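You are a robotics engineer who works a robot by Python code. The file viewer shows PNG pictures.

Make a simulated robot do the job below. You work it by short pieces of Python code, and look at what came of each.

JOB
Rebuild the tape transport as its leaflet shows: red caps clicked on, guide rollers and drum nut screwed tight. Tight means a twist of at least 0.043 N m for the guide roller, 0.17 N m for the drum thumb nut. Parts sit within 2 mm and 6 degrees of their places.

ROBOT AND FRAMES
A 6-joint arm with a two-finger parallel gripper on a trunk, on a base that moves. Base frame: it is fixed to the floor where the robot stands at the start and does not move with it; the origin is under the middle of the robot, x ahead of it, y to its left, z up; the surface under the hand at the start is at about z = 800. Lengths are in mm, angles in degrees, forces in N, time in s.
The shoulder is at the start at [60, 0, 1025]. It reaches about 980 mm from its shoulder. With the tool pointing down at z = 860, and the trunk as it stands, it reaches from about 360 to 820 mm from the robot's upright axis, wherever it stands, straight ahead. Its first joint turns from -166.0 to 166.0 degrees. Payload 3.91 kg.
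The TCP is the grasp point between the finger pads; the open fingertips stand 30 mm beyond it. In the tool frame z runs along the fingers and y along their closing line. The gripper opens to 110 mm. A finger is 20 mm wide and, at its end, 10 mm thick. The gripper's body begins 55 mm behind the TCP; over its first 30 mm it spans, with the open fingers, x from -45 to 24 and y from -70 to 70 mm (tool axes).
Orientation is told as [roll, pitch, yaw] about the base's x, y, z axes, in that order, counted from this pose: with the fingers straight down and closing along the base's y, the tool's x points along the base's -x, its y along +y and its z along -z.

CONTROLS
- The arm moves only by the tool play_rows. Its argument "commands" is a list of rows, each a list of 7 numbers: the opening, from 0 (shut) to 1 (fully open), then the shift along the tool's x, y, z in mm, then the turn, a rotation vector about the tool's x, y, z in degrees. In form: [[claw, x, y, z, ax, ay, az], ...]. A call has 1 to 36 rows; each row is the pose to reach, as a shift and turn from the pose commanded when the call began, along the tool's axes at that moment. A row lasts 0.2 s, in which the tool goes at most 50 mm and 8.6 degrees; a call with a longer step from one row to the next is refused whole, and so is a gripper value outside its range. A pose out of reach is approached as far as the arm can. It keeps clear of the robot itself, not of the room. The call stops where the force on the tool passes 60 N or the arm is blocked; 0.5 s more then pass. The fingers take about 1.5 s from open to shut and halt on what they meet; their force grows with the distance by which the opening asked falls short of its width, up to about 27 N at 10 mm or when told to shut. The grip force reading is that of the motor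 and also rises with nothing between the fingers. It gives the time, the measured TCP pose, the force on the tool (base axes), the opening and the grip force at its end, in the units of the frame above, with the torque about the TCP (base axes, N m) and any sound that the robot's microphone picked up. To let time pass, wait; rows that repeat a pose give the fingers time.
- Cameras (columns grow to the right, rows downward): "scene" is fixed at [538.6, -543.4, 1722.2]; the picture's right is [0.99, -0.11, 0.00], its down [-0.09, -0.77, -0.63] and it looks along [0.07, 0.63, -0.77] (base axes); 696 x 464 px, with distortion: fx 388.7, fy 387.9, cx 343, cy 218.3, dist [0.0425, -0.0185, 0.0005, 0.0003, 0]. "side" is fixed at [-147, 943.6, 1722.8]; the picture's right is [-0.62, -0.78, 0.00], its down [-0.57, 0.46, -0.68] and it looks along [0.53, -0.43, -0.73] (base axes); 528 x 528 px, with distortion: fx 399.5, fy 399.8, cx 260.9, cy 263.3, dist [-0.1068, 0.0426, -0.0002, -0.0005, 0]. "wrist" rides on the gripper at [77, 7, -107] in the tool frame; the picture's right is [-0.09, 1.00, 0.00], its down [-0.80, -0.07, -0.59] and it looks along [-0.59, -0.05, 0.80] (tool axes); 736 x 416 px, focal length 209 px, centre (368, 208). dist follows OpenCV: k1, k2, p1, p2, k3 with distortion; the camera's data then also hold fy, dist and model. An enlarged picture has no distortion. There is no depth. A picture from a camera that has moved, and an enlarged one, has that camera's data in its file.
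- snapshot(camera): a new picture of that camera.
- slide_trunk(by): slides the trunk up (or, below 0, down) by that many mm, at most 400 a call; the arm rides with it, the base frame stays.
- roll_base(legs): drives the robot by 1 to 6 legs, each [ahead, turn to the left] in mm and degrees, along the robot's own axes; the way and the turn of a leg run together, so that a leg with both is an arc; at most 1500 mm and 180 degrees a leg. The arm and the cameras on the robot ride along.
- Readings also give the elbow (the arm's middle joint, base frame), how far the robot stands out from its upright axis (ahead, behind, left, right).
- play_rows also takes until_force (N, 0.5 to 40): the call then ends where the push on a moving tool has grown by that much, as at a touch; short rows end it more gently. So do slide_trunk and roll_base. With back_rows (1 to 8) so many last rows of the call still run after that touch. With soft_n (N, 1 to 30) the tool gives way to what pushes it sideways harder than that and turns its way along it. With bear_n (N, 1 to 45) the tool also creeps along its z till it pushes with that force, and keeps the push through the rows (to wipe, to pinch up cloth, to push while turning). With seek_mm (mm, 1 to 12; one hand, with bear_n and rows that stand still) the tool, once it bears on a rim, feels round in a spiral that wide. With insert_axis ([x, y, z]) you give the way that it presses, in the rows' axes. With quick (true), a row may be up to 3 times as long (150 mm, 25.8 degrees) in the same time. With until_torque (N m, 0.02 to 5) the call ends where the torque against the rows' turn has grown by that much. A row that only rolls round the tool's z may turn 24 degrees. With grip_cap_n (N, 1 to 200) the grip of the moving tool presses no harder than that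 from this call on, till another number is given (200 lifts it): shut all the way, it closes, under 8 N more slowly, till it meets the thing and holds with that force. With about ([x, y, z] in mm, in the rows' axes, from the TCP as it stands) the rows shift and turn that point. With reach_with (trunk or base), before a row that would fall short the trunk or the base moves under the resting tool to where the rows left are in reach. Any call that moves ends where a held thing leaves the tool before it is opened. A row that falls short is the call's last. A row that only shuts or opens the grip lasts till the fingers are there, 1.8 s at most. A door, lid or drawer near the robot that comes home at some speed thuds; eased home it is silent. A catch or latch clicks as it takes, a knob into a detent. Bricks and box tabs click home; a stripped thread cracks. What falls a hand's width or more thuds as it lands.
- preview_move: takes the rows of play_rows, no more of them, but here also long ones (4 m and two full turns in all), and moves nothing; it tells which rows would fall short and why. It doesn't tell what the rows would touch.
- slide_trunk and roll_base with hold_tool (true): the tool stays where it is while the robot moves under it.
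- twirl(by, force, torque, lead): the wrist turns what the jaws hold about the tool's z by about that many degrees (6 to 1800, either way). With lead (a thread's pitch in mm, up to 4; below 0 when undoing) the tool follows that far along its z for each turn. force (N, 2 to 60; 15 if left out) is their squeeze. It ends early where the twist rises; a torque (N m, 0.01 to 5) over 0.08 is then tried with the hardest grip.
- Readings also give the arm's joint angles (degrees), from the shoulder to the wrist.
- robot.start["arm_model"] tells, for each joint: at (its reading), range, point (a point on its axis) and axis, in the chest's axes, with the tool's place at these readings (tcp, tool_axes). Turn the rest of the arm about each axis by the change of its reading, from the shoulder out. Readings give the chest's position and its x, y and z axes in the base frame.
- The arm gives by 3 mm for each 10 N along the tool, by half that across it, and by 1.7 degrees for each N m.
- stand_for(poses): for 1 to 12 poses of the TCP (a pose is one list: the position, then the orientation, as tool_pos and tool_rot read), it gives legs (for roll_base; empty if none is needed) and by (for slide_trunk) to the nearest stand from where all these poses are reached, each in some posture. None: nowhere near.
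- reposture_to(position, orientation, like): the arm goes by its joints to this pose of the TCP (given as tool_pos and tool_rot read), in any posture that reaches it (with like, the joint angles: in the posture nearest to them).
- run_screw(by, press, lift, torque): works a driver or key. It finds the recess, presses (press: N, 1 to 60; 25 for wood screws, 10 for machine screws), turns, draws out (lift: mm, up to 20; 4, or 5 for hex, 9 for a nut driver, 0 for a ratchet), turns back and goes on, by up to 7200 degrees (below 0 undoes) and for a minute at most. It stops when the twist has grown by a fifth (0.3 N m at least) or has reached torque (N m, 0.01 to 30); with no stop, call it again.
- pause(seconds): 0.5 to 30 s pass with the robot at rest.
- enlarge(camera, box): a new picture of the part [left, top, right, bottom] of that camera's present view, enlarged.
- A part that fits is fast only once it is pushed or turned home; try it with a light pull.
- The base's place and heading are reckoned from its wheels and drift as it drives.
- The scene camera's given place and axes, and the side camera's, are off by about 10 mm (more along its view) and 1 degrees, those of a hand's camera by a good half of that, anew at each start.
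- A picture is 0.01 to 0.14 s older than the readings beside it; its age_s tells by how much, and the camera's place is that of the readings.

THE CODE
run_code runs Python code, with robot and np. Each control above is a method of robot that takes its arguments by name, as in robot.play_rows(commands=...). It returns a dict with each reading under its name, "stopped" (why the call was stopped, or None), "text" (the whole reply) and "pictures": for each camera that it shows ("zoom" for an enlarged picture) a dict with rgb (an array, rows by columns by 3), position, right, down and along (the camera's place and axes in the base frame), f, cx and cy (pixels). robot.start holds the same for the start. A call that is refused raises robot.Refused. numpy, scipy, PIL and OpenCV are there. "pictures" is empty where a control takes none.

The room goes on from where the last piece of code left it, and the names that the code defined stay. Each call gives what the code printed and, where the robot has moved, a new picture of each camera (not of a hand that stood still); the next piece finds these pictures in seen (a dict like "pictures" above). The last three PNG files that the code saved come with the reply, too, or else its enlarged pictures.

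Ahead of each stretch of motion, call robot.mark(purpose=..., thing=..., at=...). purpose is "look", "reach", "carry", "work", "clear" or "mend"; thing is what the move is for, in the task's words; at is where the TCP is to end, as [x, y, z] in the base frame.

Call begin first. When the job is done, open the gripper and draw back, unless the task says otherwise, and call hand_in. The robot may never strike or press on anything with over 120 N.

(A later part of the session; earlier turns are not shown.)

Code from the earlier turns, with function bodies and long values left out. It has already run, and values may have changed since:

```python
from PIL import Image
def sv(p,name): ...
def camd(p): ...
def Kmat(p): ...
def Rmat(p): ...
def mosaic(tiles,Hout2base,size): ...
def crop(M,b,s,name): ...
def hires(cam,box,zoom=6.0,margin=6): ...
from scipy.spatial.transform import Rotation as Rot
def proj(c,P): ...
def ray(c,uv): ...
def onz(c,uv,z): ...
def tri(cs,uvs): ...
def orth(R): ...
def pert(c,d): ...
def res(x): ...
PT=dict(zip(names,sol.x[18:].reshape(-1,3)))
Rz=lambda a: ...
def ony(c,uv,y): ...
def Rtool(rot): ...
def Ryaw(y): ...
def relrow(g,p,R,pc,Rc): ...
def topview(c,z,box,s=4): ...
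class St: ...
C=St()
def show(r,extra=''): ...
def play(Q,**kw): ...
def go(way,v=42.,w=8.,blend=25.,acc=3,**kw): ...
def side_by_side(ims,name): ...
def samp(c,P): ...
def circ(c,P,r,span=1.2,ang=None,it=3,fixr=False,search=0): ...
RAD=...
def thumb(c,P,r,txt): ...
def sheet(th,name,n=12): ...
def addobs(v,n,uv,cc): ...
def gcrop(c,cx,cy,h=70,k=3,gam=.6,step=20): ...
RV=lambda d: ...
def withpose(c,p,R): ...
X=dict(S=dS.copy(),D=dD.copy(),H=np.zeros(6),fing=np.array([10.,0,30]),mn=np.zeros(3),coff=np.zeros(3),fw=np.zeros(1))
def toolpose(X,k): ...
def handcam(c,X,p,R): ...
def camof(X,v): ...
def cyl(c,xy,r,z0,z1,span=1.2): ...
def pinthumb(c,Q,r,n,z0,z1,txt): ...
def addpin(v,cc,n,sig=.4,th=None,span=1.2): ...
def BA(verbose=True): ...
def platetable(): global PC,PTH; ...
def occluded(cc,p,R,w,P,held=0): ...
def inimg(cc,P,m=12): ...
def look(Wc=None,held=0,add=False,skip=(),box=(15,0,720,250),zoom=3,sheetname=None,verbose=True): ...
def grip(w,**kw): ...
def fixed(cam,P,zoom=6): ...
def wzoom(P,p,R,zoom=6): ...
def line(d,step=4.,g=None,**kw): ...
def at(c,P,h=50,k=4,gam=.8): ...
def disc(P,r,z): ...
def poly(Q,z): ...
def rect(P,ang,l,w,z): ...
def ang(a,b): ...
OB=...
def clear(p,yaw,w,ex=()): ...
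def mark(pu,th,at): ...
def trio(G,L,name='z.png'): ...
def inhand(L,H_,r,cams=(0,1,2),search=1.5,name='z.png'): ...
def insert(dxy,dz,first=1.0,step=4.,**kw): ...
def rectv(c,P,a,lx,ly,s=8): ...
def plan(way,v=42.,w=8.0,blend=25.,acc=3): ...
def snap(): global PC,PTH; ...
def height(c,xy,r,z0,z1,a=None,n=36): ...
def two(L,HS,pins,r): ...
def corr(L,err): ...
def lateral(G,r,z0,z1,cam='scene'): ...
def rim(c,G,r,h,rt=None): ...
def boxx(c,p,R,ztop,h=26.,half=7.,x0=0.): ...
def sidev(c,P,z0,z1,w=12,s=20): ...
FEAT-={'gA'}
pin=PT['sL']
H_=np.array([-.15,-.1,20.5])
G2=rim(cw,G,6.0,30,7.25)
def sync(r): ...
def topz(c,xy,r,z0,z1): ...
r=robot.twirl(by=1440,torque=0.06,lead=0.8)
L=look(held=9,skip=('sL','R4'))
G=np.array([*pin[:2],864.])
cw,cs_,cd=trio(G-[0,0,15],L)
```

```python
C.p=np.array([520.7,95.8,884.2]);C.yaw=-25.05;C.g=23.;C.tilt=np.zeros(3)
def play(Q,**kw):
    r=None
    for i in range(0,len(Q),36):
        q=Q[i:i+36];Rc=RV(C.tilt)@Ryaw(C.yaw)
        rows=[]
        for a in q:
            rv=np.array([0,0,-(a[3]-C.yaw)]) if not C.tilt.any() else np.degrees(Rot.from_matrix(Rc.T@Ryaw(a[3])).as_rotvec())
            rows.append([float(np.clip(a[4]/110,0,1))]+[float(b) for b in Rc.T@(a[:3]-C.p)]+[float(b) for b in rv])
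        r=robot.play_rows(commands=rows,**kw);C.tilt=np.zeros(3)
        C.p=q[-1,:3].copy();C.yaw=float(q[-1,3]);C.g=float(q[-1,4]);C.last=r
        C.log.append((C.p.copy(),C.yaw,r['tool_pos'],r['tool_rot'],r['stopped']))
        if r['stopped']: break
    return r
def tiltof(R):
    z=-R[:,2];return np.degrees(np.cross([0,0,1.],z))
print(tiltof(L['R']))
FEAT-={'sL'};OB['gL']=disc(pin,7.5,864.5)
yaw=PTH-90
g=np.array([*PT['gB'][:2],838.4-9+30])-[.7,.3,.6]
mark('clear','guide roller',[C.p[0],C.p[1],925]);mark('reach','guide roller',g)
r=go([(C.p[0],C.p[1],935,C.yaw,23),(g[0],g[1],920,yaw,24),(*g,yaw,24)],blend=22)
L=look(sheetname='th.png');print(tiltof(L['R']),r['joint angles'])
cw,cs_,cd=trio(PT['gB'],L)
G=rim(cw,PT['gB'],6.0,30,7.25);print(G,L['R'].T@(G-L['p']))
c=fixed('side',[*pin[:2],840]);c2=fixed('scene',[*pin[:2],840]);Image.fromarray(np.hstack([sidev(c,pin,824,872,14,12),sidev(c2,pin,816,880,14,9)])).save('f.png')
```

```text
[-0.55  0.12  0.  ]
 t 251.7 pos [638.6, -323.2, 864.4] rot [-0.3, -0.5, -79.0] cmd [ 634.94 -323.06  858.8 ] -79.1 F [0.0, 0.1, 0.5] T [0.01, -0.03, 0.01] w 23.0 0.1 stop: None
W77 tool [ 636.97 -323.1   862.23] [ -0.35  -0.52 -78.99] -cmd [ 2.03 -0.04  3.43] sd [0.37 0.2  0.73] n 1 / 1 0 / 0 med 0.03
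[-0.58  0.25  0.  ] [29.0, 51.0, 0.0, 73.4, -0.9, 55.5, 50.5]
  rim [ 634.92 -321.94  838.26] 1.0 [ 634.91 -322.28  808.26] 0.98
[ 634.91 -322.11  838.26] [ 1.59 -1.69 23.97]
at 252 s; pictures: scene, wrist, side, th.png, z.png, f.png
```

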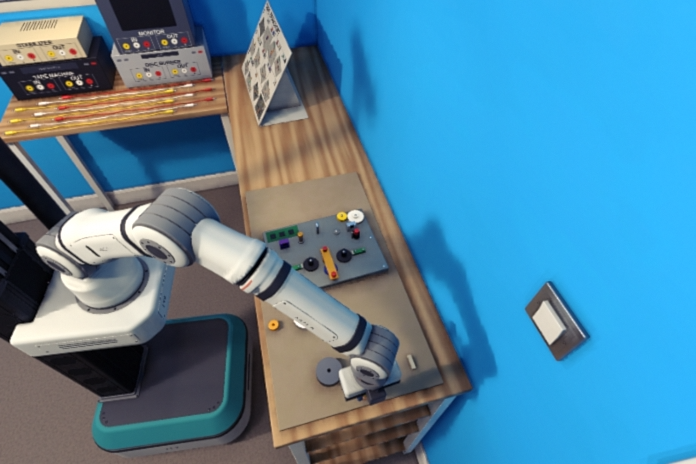

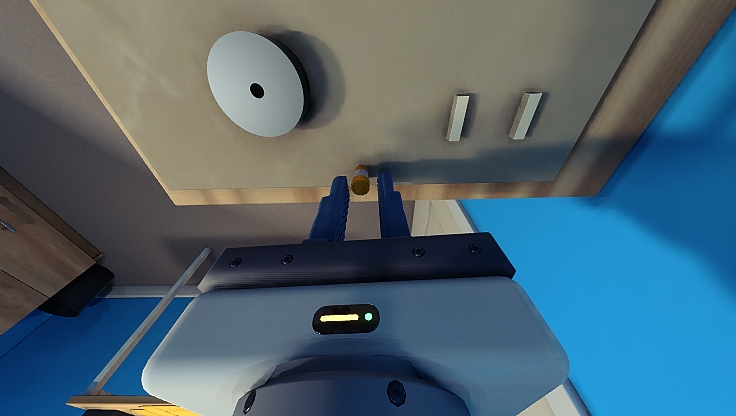

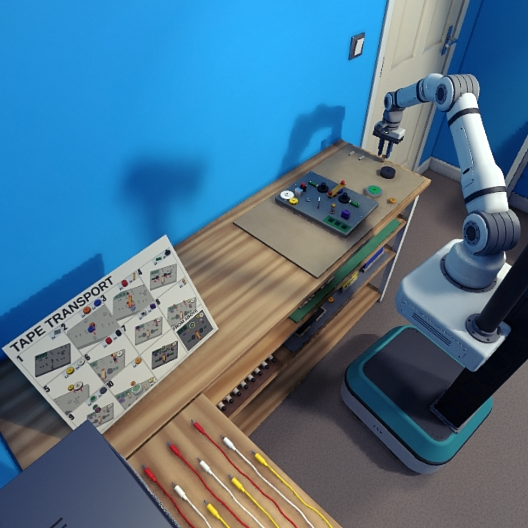

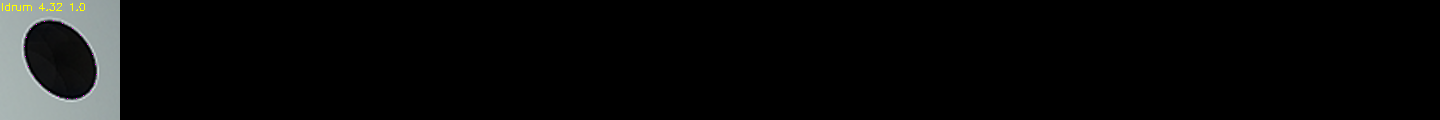

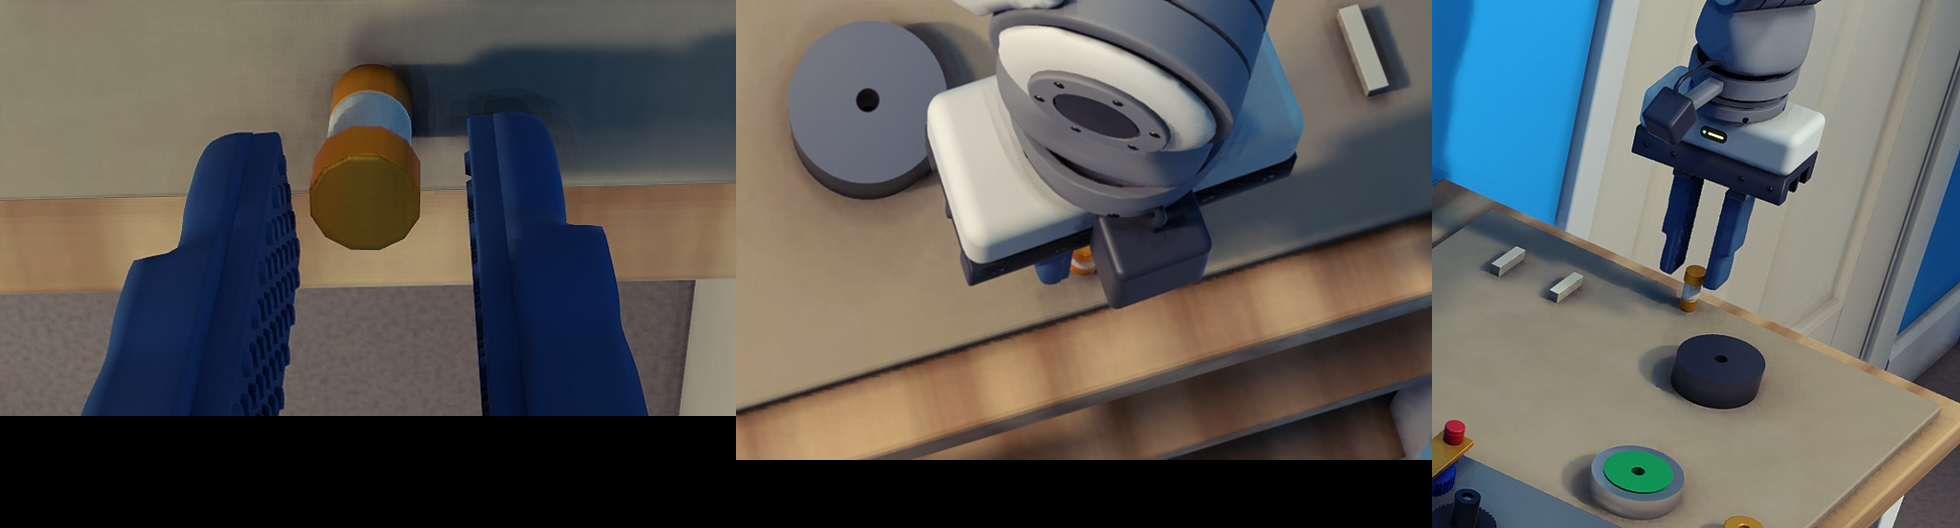

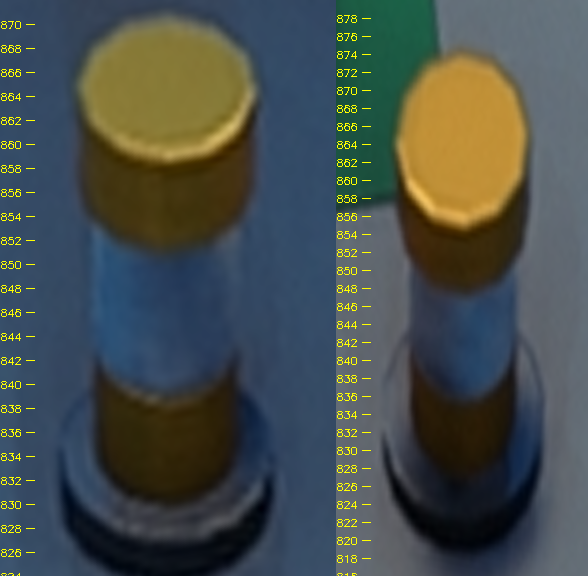

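```python
C.last=dict(C.last);C.last['stopped']='sync'
def look2(L,extra,**kw):
    return look(L['W'],**kw)
L=look(L['W']);print(tiltof(L['R']))
cw=wzoom(PT['gB'],L['p'],L['R']);G=rim(cw,PT['gB'],6.0,30,7.25);print(G,PT['gB'],L['R'].T@(G-L['p']))
def tri_circ(P,r,cs,it=3):
    P=np.array(P,float)
    for i in range(it):
        os_=[circ(c,P,r,span=1.0,search=1.2 if i==0 else 0) for c in cs];P=tri(cs,[proj(c,o[0])[0] for c,o in zip(cs,os_)])
    return P,[(round(o[1],2),round(o[3],2)) for o in os_]
cs=[fixed(n,[*pin[:2],850]) for n in('scene','side')]
print('roller top',tri_circ([*pin[:2],864.5],7.1,cs))
cs2=[fixed(n,PT['sR']) for n in('scene','side')]
print('base R',tri_circ(PT['sR'],8.75,cs2))
print('gA on mat',tri_circ(PT['gA'],7.1,[camof(X,'S0'),camof(X,'D0')]))
print('base bottom',[height(c,PT['sR'],8.9,827,832.5,a=np.linspace(-50,50,21)) for c in cs2+[camof(X,'W13'),camof(X,'W0')]])
```

```text
W78 tool [ 637.86 -322.77  864.23] [ -0.34  -0.52 -79.  ] -cmd [2.92 0.29 5.43] sd [0.37 0.21 0.72] n 1 / 1 0 / 0 med 0.01
[-0.58  0.24  0.  ]
  rim [ 635.82 -322.92  838.26] 1.0 [ 635.82 -322.87  808.26] 0.9
[ 635.82 -322.89  838.26] [ 635.64 -322.76  838.26] [ 0.5  -1.87 25.97]
roller top (array([520.31,  95.43, 864.4 ]), [(np.float64(7.19), np.float64(0.94)), (np.float64(7.48), np.float64(0.81))])
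base R (array([622.5 , 115.01, 833.96]), [(np.float64(8.72), np.float64(0.97)), (np.float64(8.88), np.float64(0.86))])
gA on mat (array([ 559.52, -314.05,  838.28]), [(np.float64(7.04), np.float64(0.99)), (np.float64(7.41), np.float64(0.62))])
base bottom [np.float64(831.05), np.float64(830.5), np.float64(830.75), np.float64(830.4)]
at 252 s; pictures: 914_zoom.png, 915_zoom.png, 916_zoom.png
```

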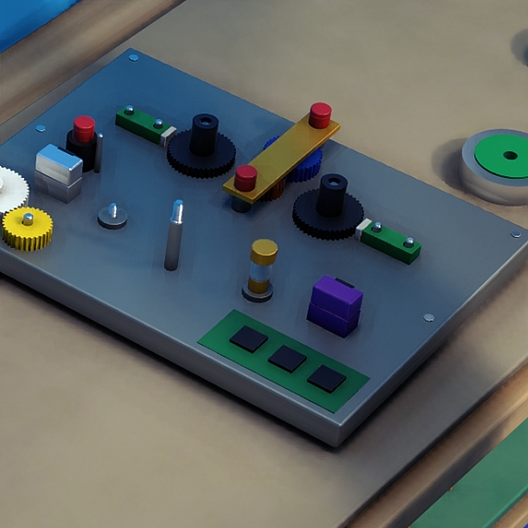

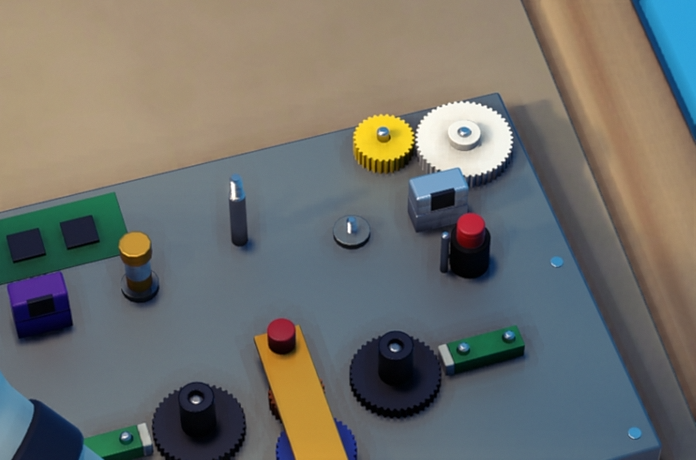

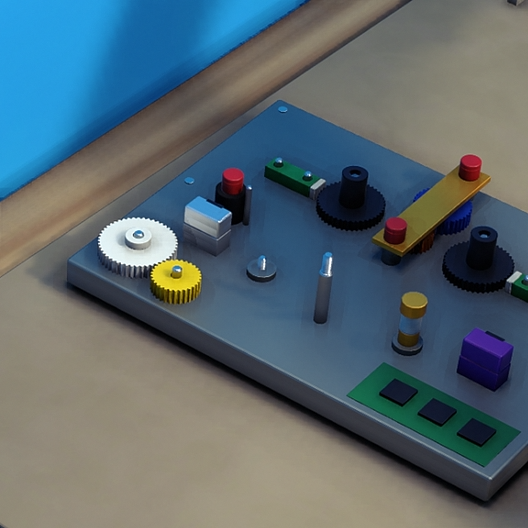

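```python
C.p=L['p']-[.6,.3,.6];C.tilt=np.array([-.57,.18,0.])
g=np.array([635.75,-322.8,859.3])-[.6,.3,.6]
r=go([(*g,yaw,24)],v=6)
L=look();print(tiltof(L['R']),r['joint angles'])
cw=wzoom(PT['gB'],L['p'],L['R']);G=rim(cw,PT['gB'],6.0,30,7.25);print(G,L['R'].T@(G-L['p']));sv(cw,'z.png')
```

```text
t 252.7 pos [634.3, -321.9, 858.9] rot [0.1, 0.1, -78.9] cmd [ 635.15 -323.1   858.7 ] -79.1 F [0.0, 0.4, -0.6] T [0.05, 0.0, 0.01] w 23.0 0.1 stop: None
W79 tool [ 634.82 -323.61  859.04] [  0.12   0.1  -78.96] -cmd [-0.33 -0.51  0.34] sd [0.09 0.11 0.18] n 2 / 2 0 / 0 med 0.05
[ 0.12 -0.1   0.  ] [29.4, 51.1, 0.0, 74.1, 0.1, 54.8, 49.4]
  rim [ 635.7  -322.84  838.26] 1.0 [ 635.71 -322.86  808.26] 0.88
[ 635.7  -322.85  838.26] [ 0.54  0.97 20.78]
at 253 s; pictures: scene, wrist, side, z.png
```

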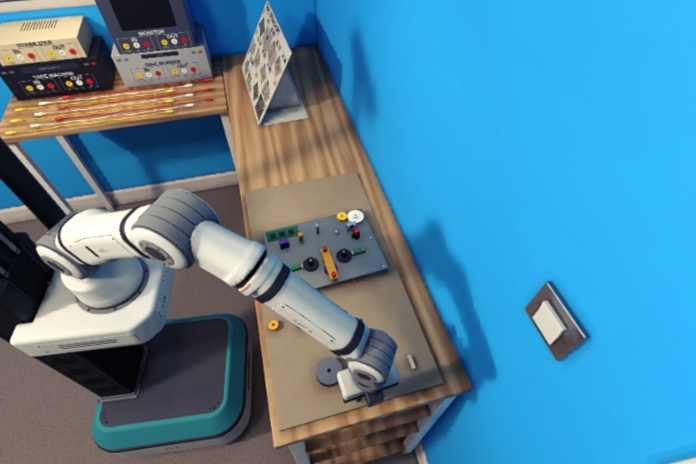

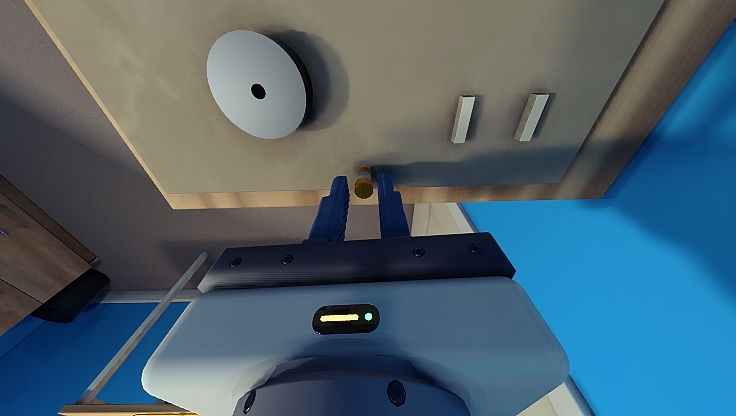

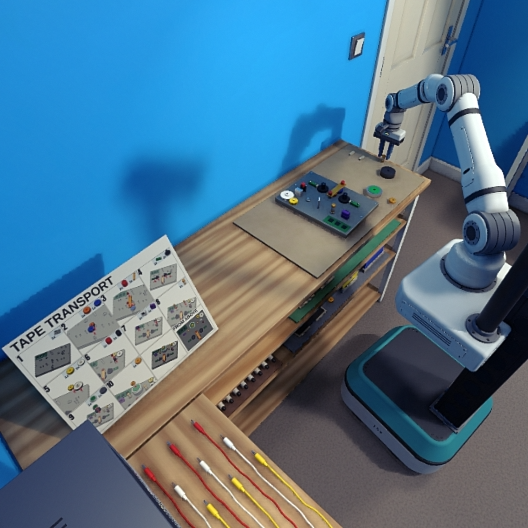

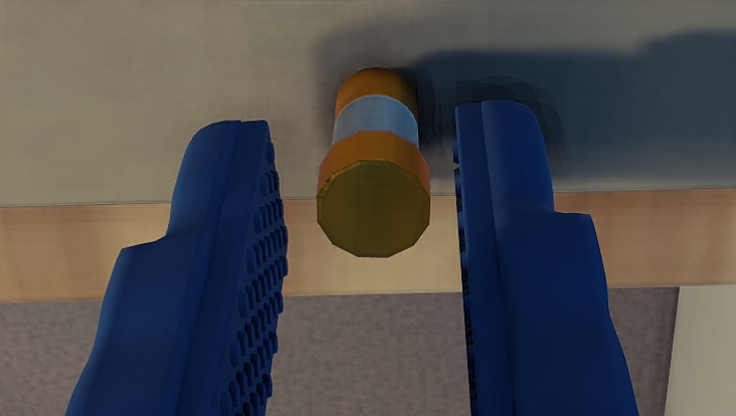

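```python
C.tilt=np.array([.08,-.05,0.])
r=play(np.array([[*(C.p+Ryaw(yaw)@[.35,.6,0]),C.yaw,19.]]));r=grip(4)
FEAT-={'gB'};OB.pop('gB')
L=look(held=9);cw=wzoom(PT['gB'],L['p'],L['R']);G=rim(cw,PT['gB'],6.0,30,7.25);H_=L['R'].T@(G-L['p']);print(H_)
pin=PT['sR'];mark('carry','guide roller',[pin[0],pin[1],888])
t=np.array([*pin[:2],842+2.6+30])-Ryaw(yaw)@H_-[-.3,0,.5]
r=go([(C.p[0],C.p[1],945,yaw,C.g),(t[0],t[1],948,yaw,C.g),(*t,yaw,C.g)],blend=25)
PT['gLt']=np.array([520.38,95.46,864.45]);RAD['gLt']=7.25;FEAT|={'gLt'}
L=look(held=9,skip=('sR',),sheetname='th.png');print(tiltof(L['R']))
G=L['p']+L['R']@H_;cw,cs_,cd=trio(G-[0,0,15],L)
G2=rim(cw,G,6.0,30,7.25);print(G,G2,L['R'].T@(G2-L['p']),'pin',pin,corr(L,G2-pin))
a0=ang(cw['position'],pin);print('base seen',circ(cw,pin,8.75,ang=a0+180+np.linspace(-100,100,41),fixr=True))
sheet([lateral(G,6,G[2]-29,G[2]-22,c) for c in('scene','side')],'f.png',2)
```

```text
t 254.2 pos [635.7, -322.9, 858.5] rot [0.0, 0.1, -78.9] cmd [ 635.67 -322.64  858.7 ] -79.1 F [1.0, 0.4, 0.1] T [0.0, 0.04, -0.01] w 13.5 25.8 stop: None
   > mean force: [0.01, -0.11, 0.06]
W80 tool [ 636.   -323.85  858.07] [  0.07   0.16 -78.96] -cmd [ 0.33 -1.21 -0.63] sd [0.38 0.2  0.75] n 1 / 1 0 / 0 med 0.05
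  rim [ 635.9  -322.54  838.26] 1.0 [ 635.52 -322.7   808.26] 0.9
[ 1.21 -0.08 19.81]
 t 258.3 pos [622.1, 114.6, 895.0] rot [0.0, 0.1, -78.9] cmd [623.11 113.99 893.91] -79.1 F [-0.3, -0.3, -0.7] T [0.01, 0.03, 0.01] w 13.5 25.8 stop: None
W81 tool [621.05 114.4  893.6 ] [ -0.03   0.05 -78.97] -cmd [-2.06  0.41 -0.32] sd [0.15 0.18 0.2 ] n 3 / 3 1 / 1 med 0.29
[ 0.04  0.04 -0.  ]
  rim [620.9  115.66 873.79] 1.0 [620.47 115.42 843.79] 1.0
[620.73 115.59 873.79] [620.68 115.54 873.79] [ 1.17 -0.13 19.81] pin [622.5  115.17 833.75] [ 0.84 -0.35]
base seen (array([622.76, 115.21, 833.75]), 8.75, np.float64(0.06178041929300397), np.float64(0.975609756097561))
scene lateral -0.04 along [-0.99  0.1   0.  ] r 5.79 q 3
side lateral -0.41 along [0.73 0.68 0.  ] r 5.96 q 5
at 258 s; pictures: scene, wrist, side, th.png, z.png, f.png
```

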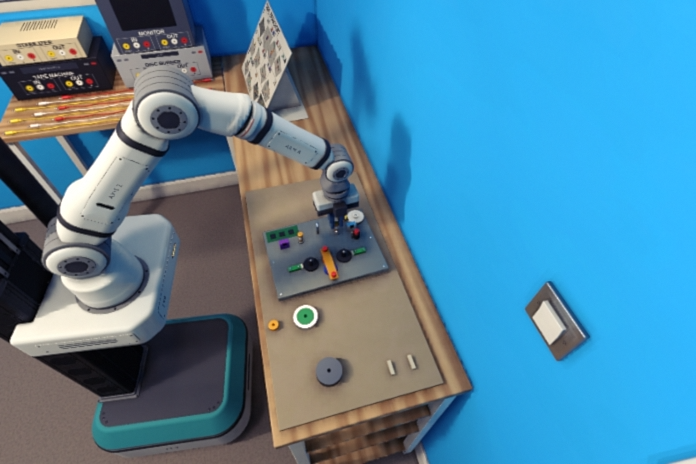

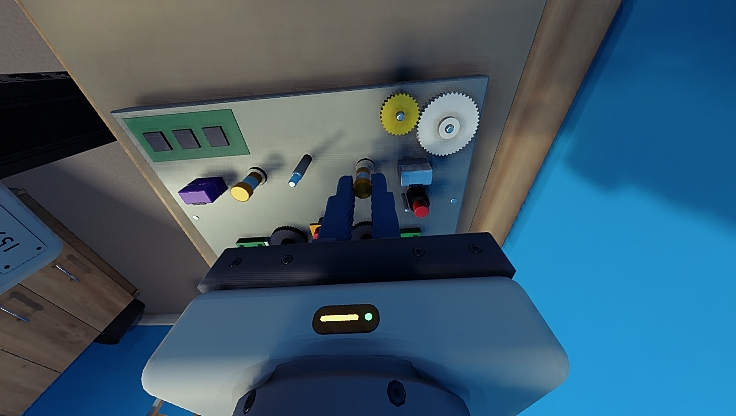

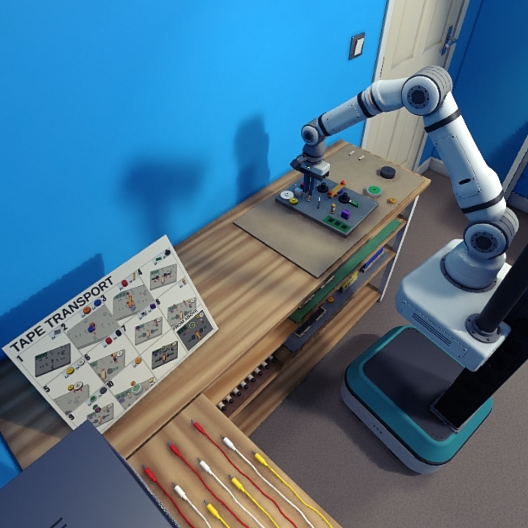

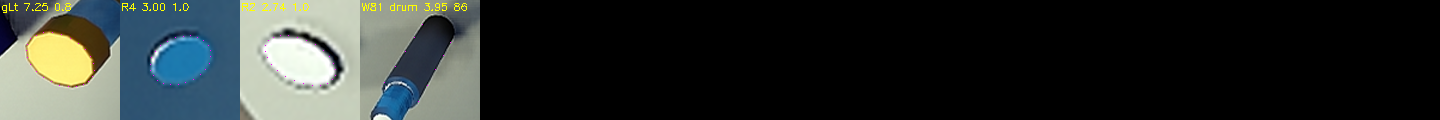

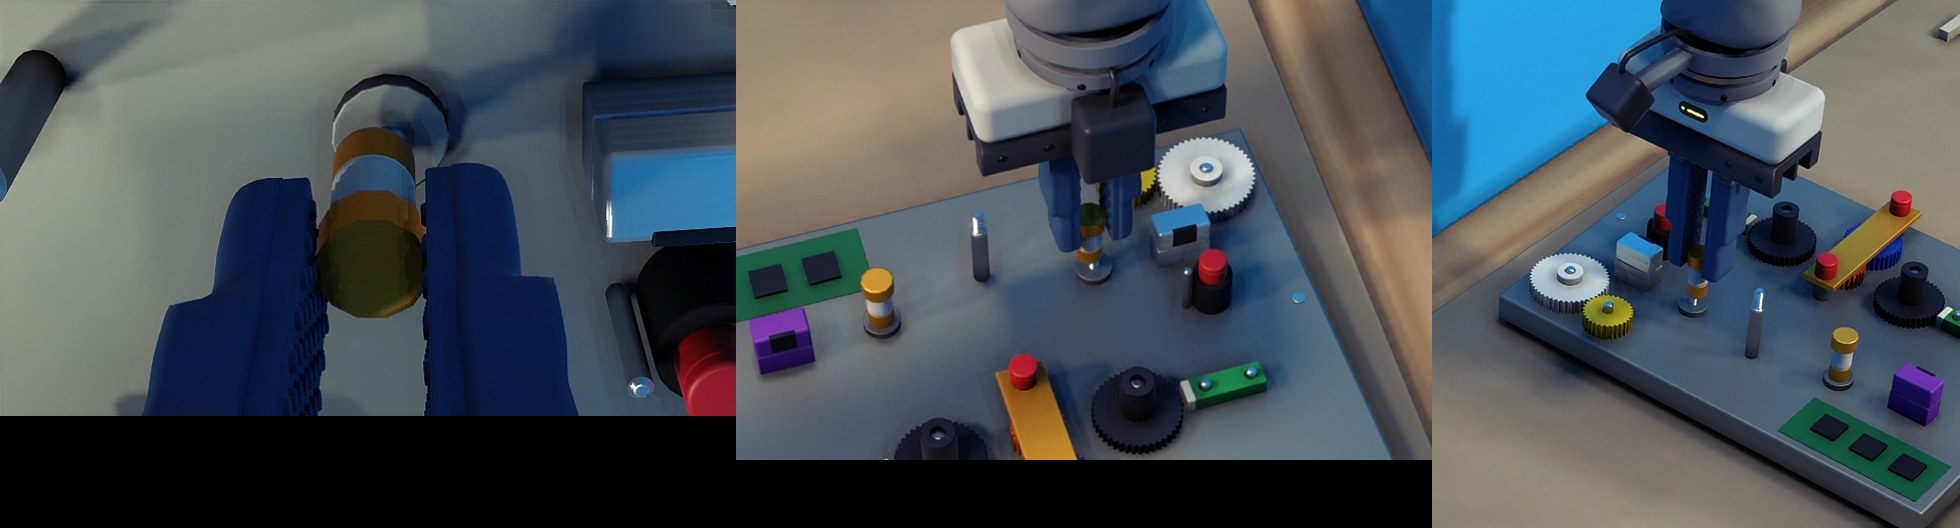

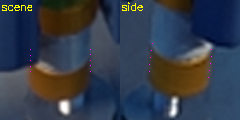

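```python
H_=np.array([1.17,-.13,19.8])
r=line([1.6,0,-.6],step=1)
L=look(held=9,skip=('sR',))
G=L['p']+L['R']@H_;cw,cs_,cd=trio(G-[0,0,15],L)
G2=rim(cw,G,6.0,30,7.25);print(G,G2,'pin',pin)
a0=ang(cw['position'],pin);print('base seen',circ(cw,pin,8.75,ang=a0+180+np.linspace(-100,100,41),fixr=True))
sheet([lateral(G,6,G[2]-29,G[2]-22,c) for c in('scene','side')],'f.png',2)
```

```text
t 259.2 pos [623.3, 114.3, 893.9] rot [0.0, 0.1, -78.9] cmd [624.71 113.99 893.31] -79.1 F [0.5, 0.6, -0.1] T [0.03, -0.04, 0.0] w 13.5 26.1 stop: None
W82 tool [622.85 114.24 893.29] [  0.03  -0.02 -78.96] -cmd [-1.85  0.25 -0.02] sd [0.15 0.18 0.2 ] n 3 / 3 1 / 1 med 0.18
  rim [622.74 115.5  873.49] 1.0 [622.43 115.3  843.49] 0.88
[622.51 115.36 873.49] [622.58 115.4  873.49] pin [622.5  115.17 833.75]
base seen (array([622.72, 115.2 , 833.75]), 8.75, np.float64(0.06196081505666052), np.float64(0.975609756097561))
scene lateral 0.04 along [-0.99  0.1   0.  ] r 6.02 q 3
side lateral -0.37 along [0.73 0.68 0.  ] r 5.88 q 6
at 259 s; pictures: scene, wrist, side, z.png, f.png
```

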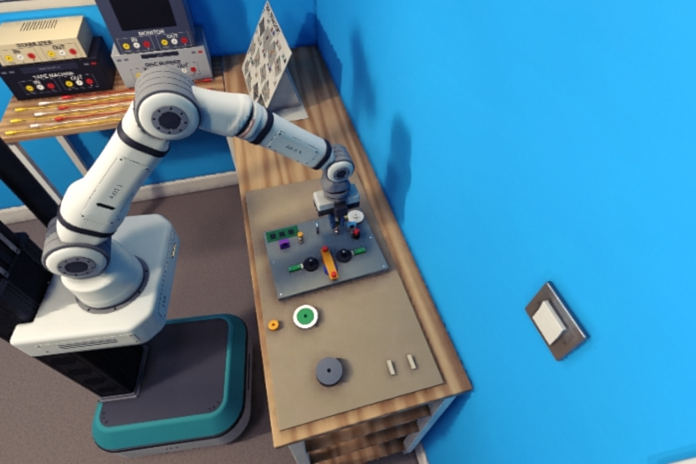

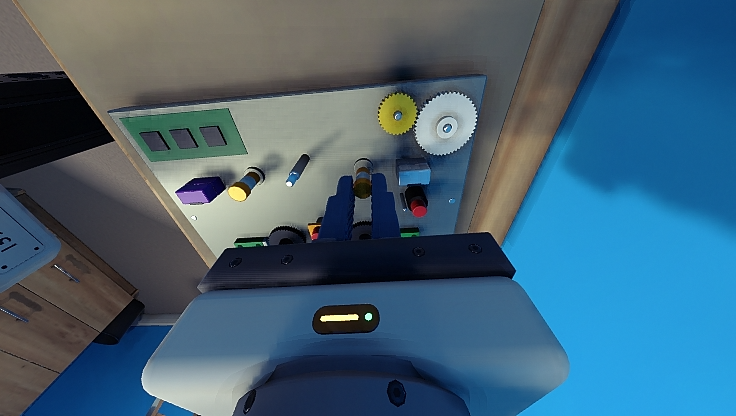

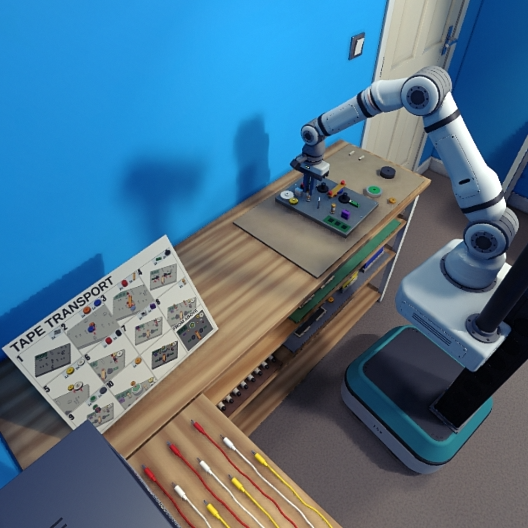

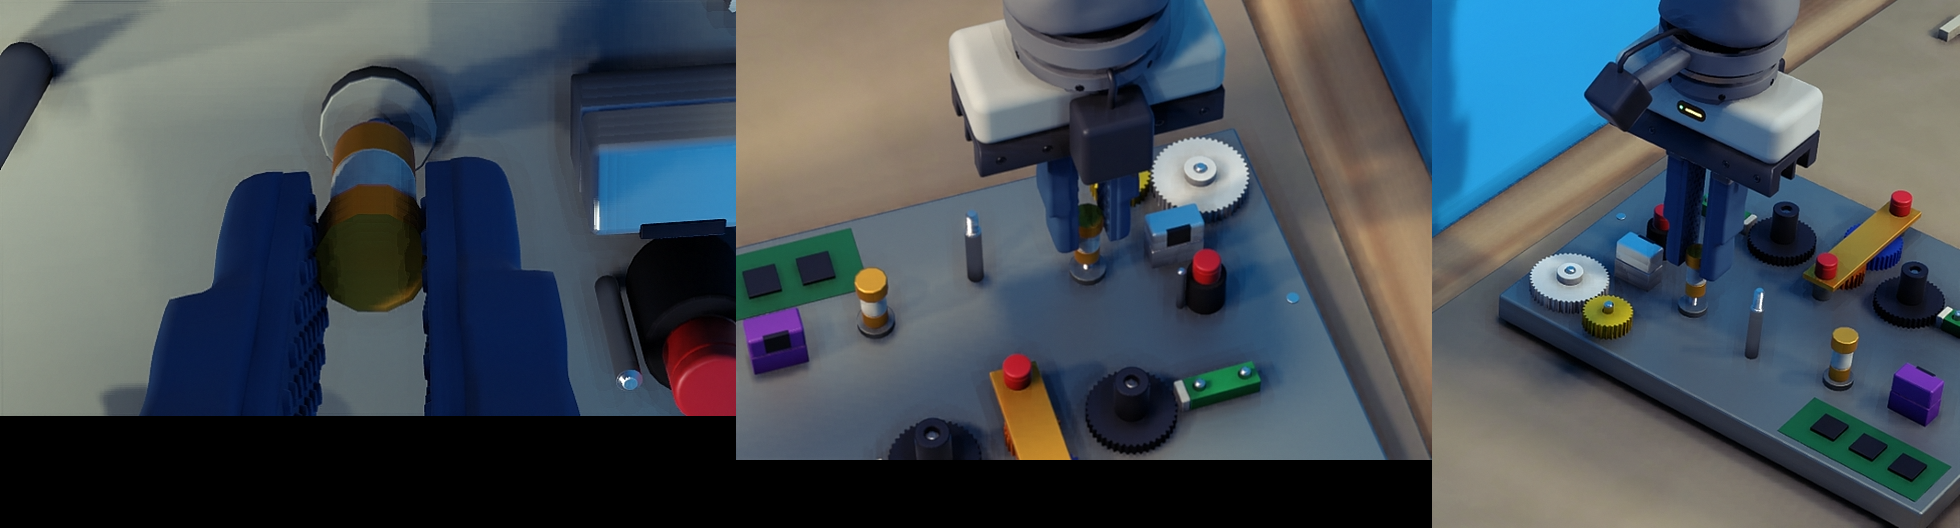

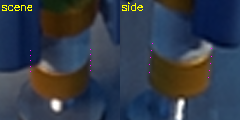

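```python
off=L['p']-C.p
r=insert((0,.1),9.5,first=.6,until_force=3,step=1.5)
L=look(held=9,skip=('sR',))
G=L['p']+L['R']@H_;cw,cs_,cd=trio(G-[0,0,15],L)
G2=rim(cw,G,6.0,30,7.25);print(G,G2,'pin',pin)
```

```text
t 260.9 pos [623.8, 114.7, 886.1] rot [0.1, 0.1, -78.9] cmd [624.71 114.09 883.81] -79.1 F [0.0, 0.4, 1.0] T [-0.01, -0.04, -0.01] w 13.5 25.6 stop: stopped in row 6: the force on the tool changed by as much as was asked; the commanded pose now lies on the row's line, as far along as the tool got
   > stopped in row 6: the force on the tool changed by as much as was asked; the commanded pose now lies on the row's line, as far along as the tool got
W83 tool [622.92 114.39 887.44] [  0.04  -0.   -78.98] -cmd [-1.79  0.3   3.63] sd [0.14 0.17 0.2 ] n 3 / 3 1 / 1 med 0.23
  rim [622.78 115.78 867.64] 0.98 [622.73 115.6  837.64] 1.0
[622.58 115.52 867.64] [622.75 115.69 867.64] pin [622.5  115.17 833.75]
at 261 s; pictures: scene, wrist, side, z.png
```

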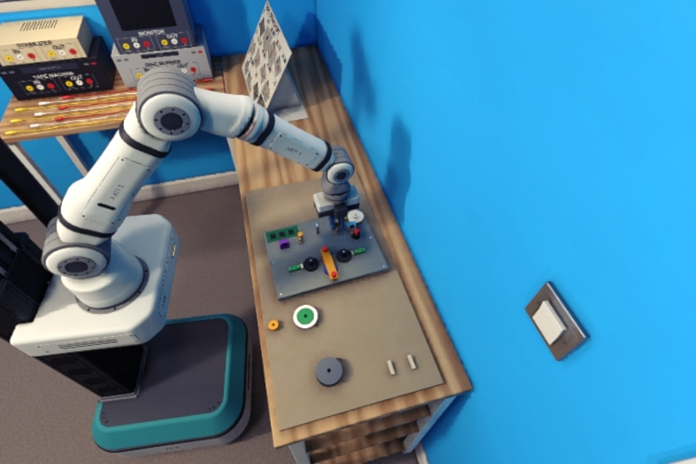

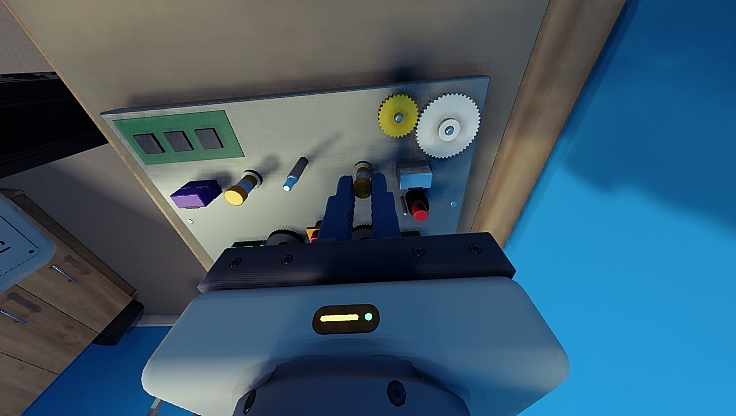

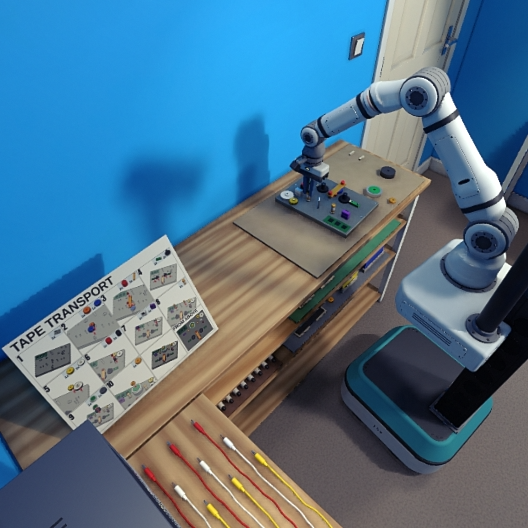

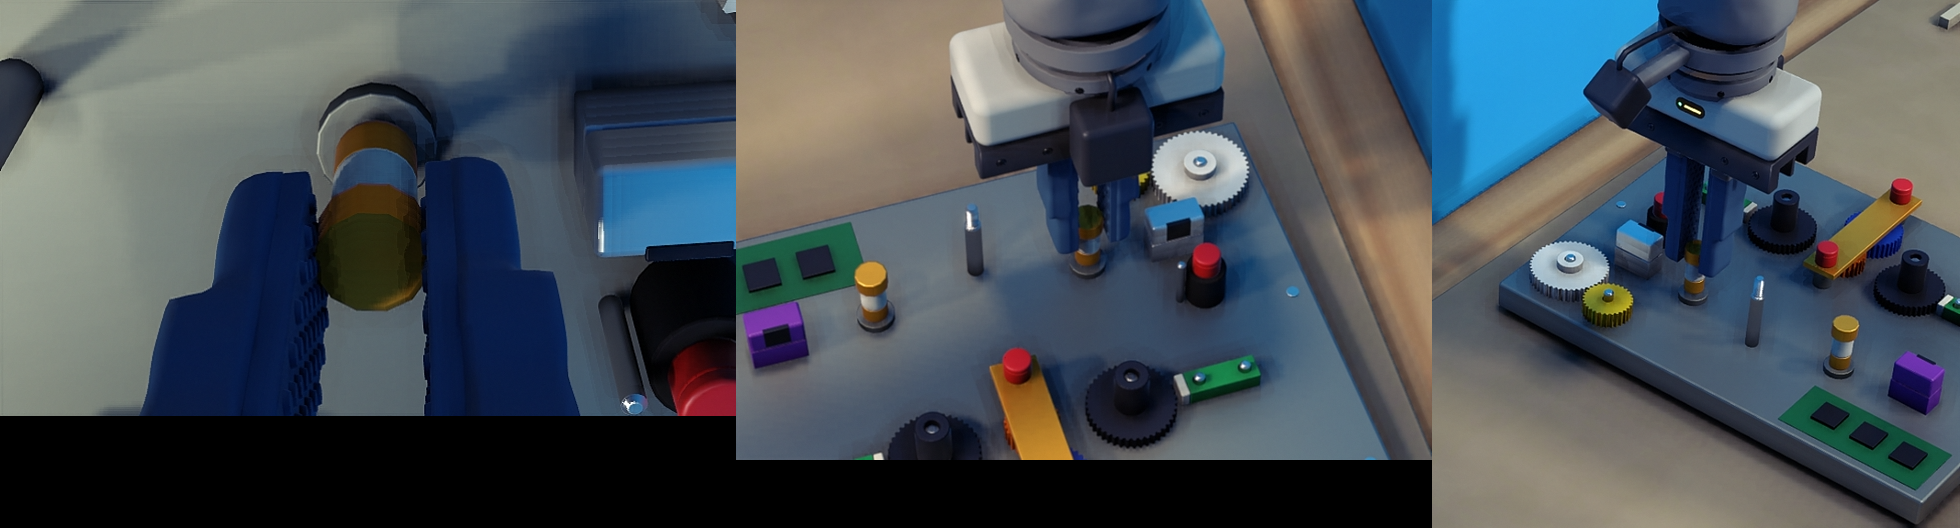

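```python
C.p[2]=887.2
mark('work','guide roller',[pin[0],pin[1],884])
e=np.array([.87,0,0]);ax=C.p+Ryaw(C.yaw)@e;y0=C.yaw
Q=np.array([[*(ax-Ryaw(y0-75*k/9)@e-[0,0,.45*k/9]),y0-75*k/9,4] for k in range(1,10)])
r=play(Q);show(r)
r=grip(23)
ax[2]-=.45
Q=np.array([[*ax,C.yaw+8,23]]+[[*ax,C.yaw+8+(0-C.yaw-8)*k/7,23] for k in range(1,8)])
r=play(Q);show(r)
L=look(held=9,skip=('sR',));cw,cs_,cd=trio(np.array([*pin[:2],852]),L)
G=rim(cw,[*pin[:2],867.3],6.0,30,7.25);print(G,L['R'].T@(G-L['p']))
```

```text
t 263.1 pos [622.2, 114.8, 886.7] rot [0.1, 0.1, -154.1] cmd [623.76 114.57 886.75] -154.1 F [-0.9, -0.7, -0.3] T [-0.02, -0.04, 0.02] w 13.5 25.9 stop: None
 t 263.8 pos [622.4, 114.8, 886.3] rot [0.0, -0.1, -153.9] cmd [623.76 114.57 886.75] -154.1 F [0.6, 0.7, 0.0] T [0.02, -0.01, 0.02] w 22.4 0.2 stop: None
   > mean force: [-0.16, 0.27, 0.04]
 t 265.9 pos [622.2, 114.5, 886.4] rot [0.0, -0.5, 0.2] cmd [624.54 114.95 886.75] 0.0 F [0.3, -0.3, -0.5] T [-0.04, 0.02, 0.03] w 22.4 0.0 stop: None
W84 tool [623.59 113.58 886.5 ] [-0.01 -0.37  0.16] -cmd [-0.95 -1.37 -0.25] sd [0.81 0.25 0.8 ] n 0 / 0 1 / 1 med 0.12
  rim [623.53 115.1  867.3 ] 0.68 [623.83 115.07 837.3 ] 1.0
[623.68 115.08 867.3 ] [ 0.04  1.51 19.2 ]
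at 266 s; pictures: scene, wrist, side, z.png
```

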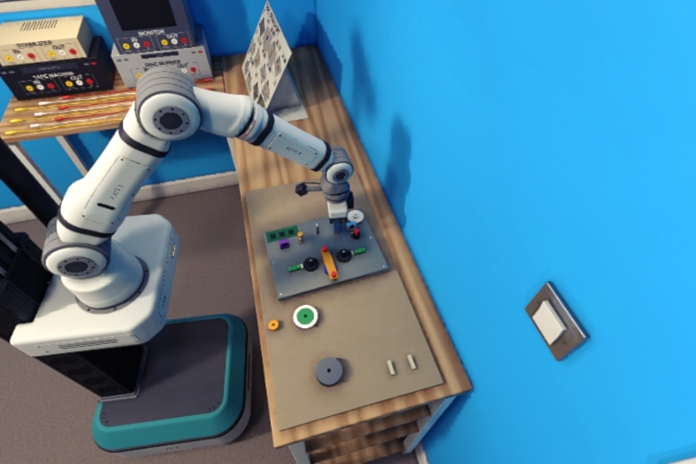

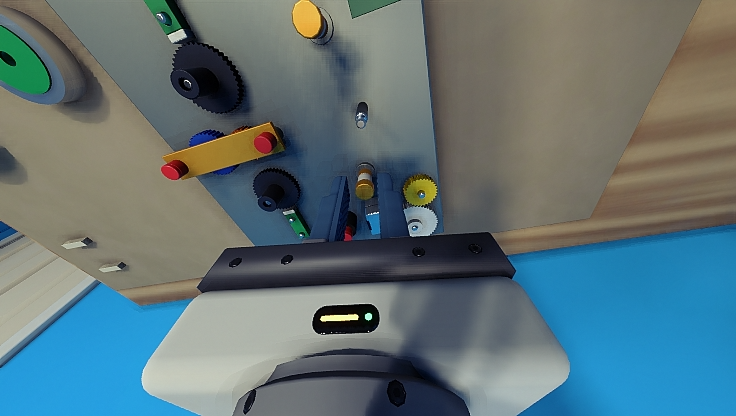

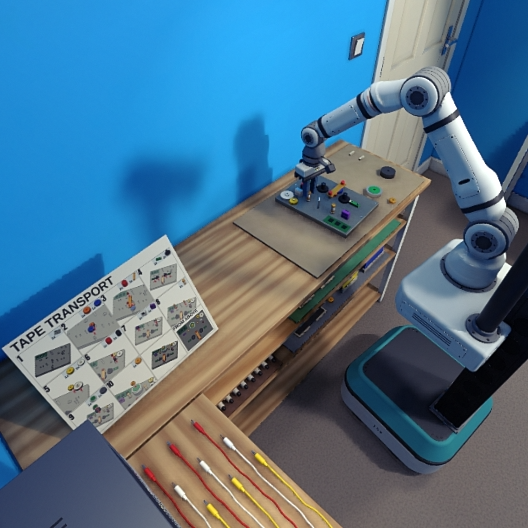

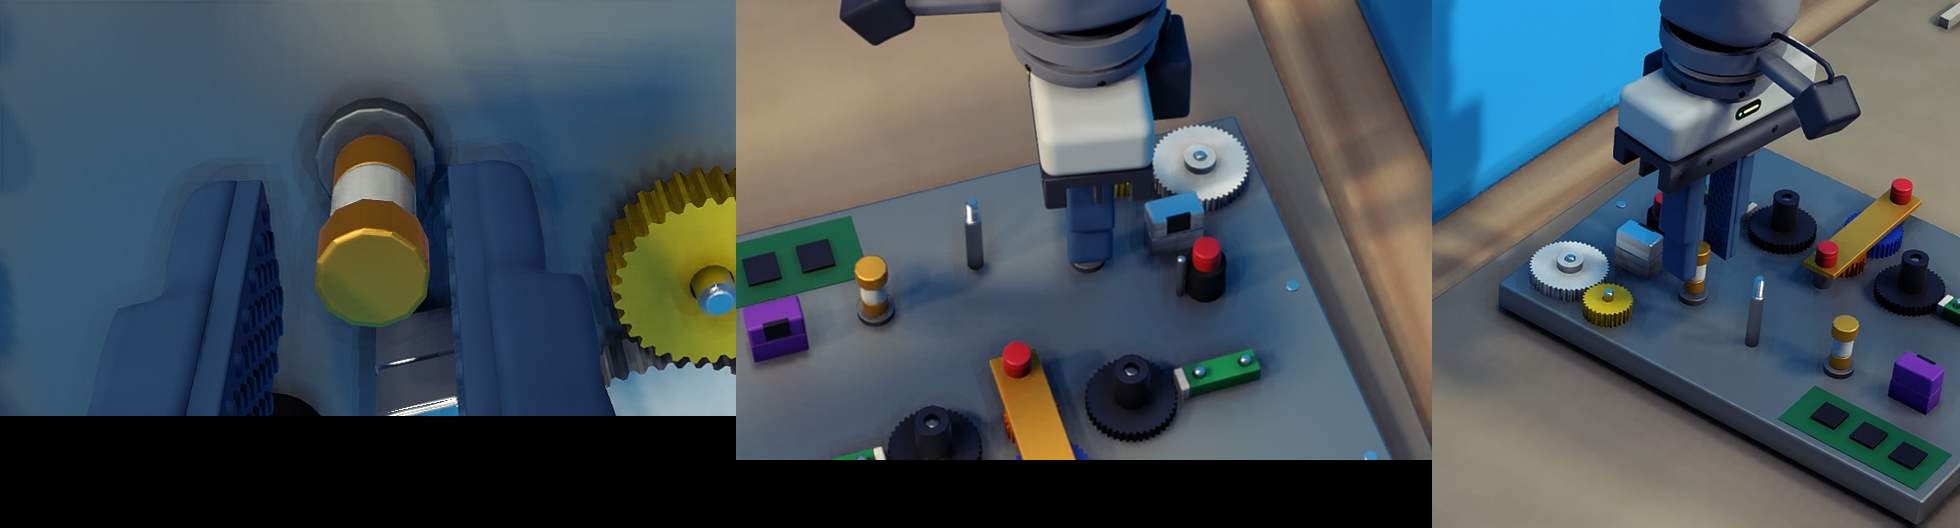

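```python
r=line([-.2,.6,0],step=.25)
L=look(held=9,skip=('sR',));cw=wzoom(np.array([*pin[:2],852]),L['p'],L['R']);sv(cw,'z.png')
G=rim(cw,[*pin[:2],867.3],6.0,30,7.25);print(G,L['R'].T@(G-L['p']))
```

```text
t 266.5 pos [622.4, 114.6, 887.1] rot [0.0, -0.4, 0.2] cmd [624.34 115.55 886.75] 0.0 F [0.4, -0.3, -0.4] T [-0.02, -0.02, -0.02] w 22.4 0.1 stop: None
W85 tool [623.06 114.54 886.86] [ 0.   -0.24  0.15] -cmd [-1.28 -1.01  0.11] sd [0.79 0.26 0.8 ] n 0 / 0 1 / 1 med 0.08
  rim [622.58 115.26 867.3 ] 0.66 [622.89 115.16 837.3 ] 0.98
[622.74 115.21 867.3 ] [ 0.4   0.67 19.55]
at 267 s; pictures: scene, wrist, side, z.png
```

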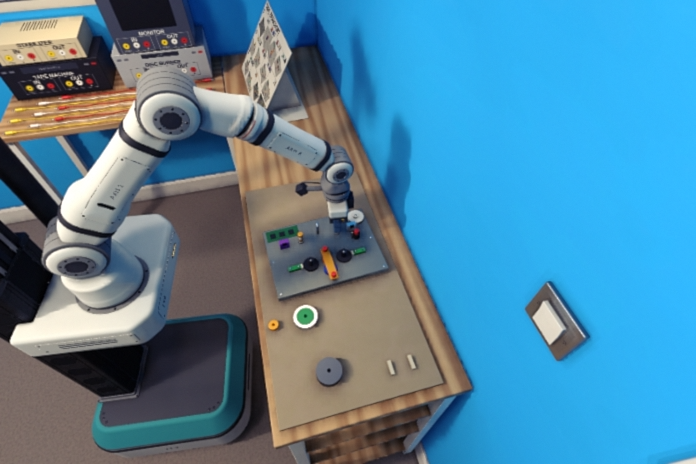

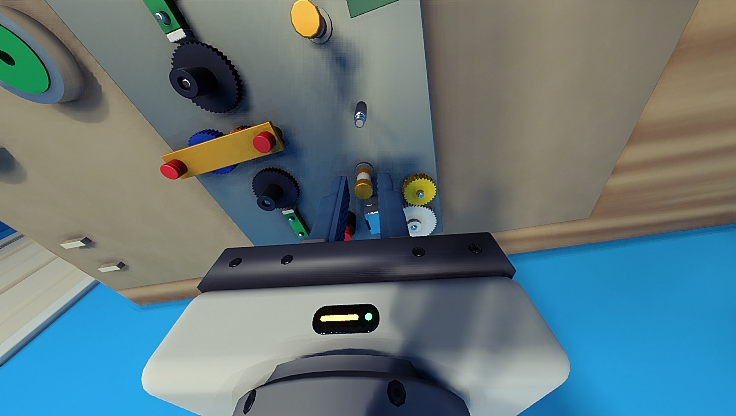

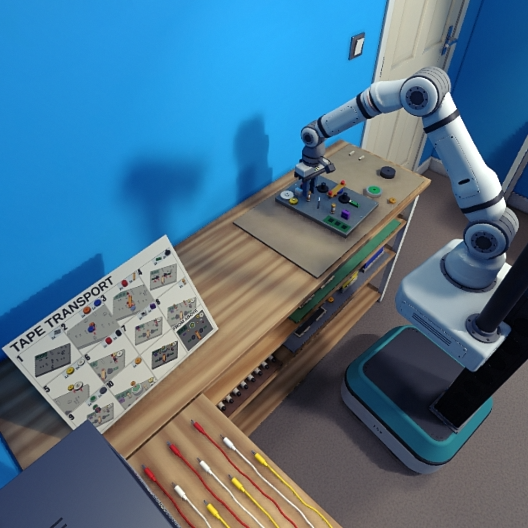

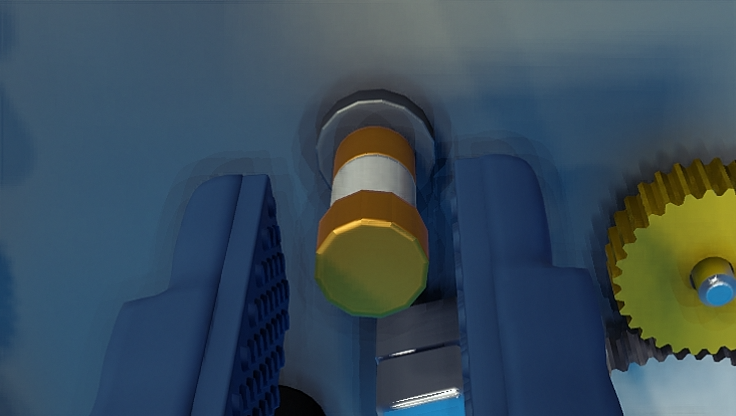

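```python
r=robot.twirl(by=1500,torque=0.06,lead=1.0);print(r['text']);sync(r)
L=look(held=9,skip=('sR',));print(tiltof(L['R']))
G=np.array([*pin[:2],864.]);cw,cs_,cd=trio(G-[0,0,15],L)
print('top',[topz(c,pin,7.15,861,870) for c in(cw,cs_,cd)],'bottom',[height(c,pin,5.9,832,840,a=np.linspace(-50,50,21)) for c in(cw,cs_,cd)])
```

```text
clock: 327.9
tool_pos: [623.1, 115.4, 884.4]
tool_rot: [-0.7, -0.4, -51.2]
wrist_force: [0.4, 0.7, -0.4]
mean force: [-0.24, 0.01, 0.36]
wrist_torque: [-0.02, 0.0, -0.01]
gripper_width: 23.2
gripper_force: 0.0
joint angles: [-11.8, 38.7, 0.0, 94.1, -0.9, 47.5, 63.6]
elbow: [335.4, 57.1, 1312.6]
trunk travel left (down, up): [-450.0, 160.0]
robot x, y, heading: [-2.4, 0.9, -0.2]
stands out: [683.0, 260.0, 263.0, 263.0]
chest position: [1.3, -0.1, 1024.5]
chest axes: [[1.0, 0.0, -0.0002], [0.0, 1.0, 0.0], [0.0002, 0.0, 1.0]]
fingers rolled: 991.0
strokes: 8
stopped: the twist at the wrist rose to the torque asked for
W86 tool [623.33 115.29 883.96] [ -0.7   -0.42 -51.25] -cmd [ 0.23 -0.11 -0.44] sd [0.11 0.33 0.37] n 3 / 3 1 / 1 med 0.5
[-0.76  0.28  0.  ]
top [np.float64(864.4), np.float64(864.95), np.float64(864.35)] bottom [np.float64(834.15), np.float64(834.85), np.float64(832.55)]
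at 328 s; pictures: scene, wrist, side, z.png
```

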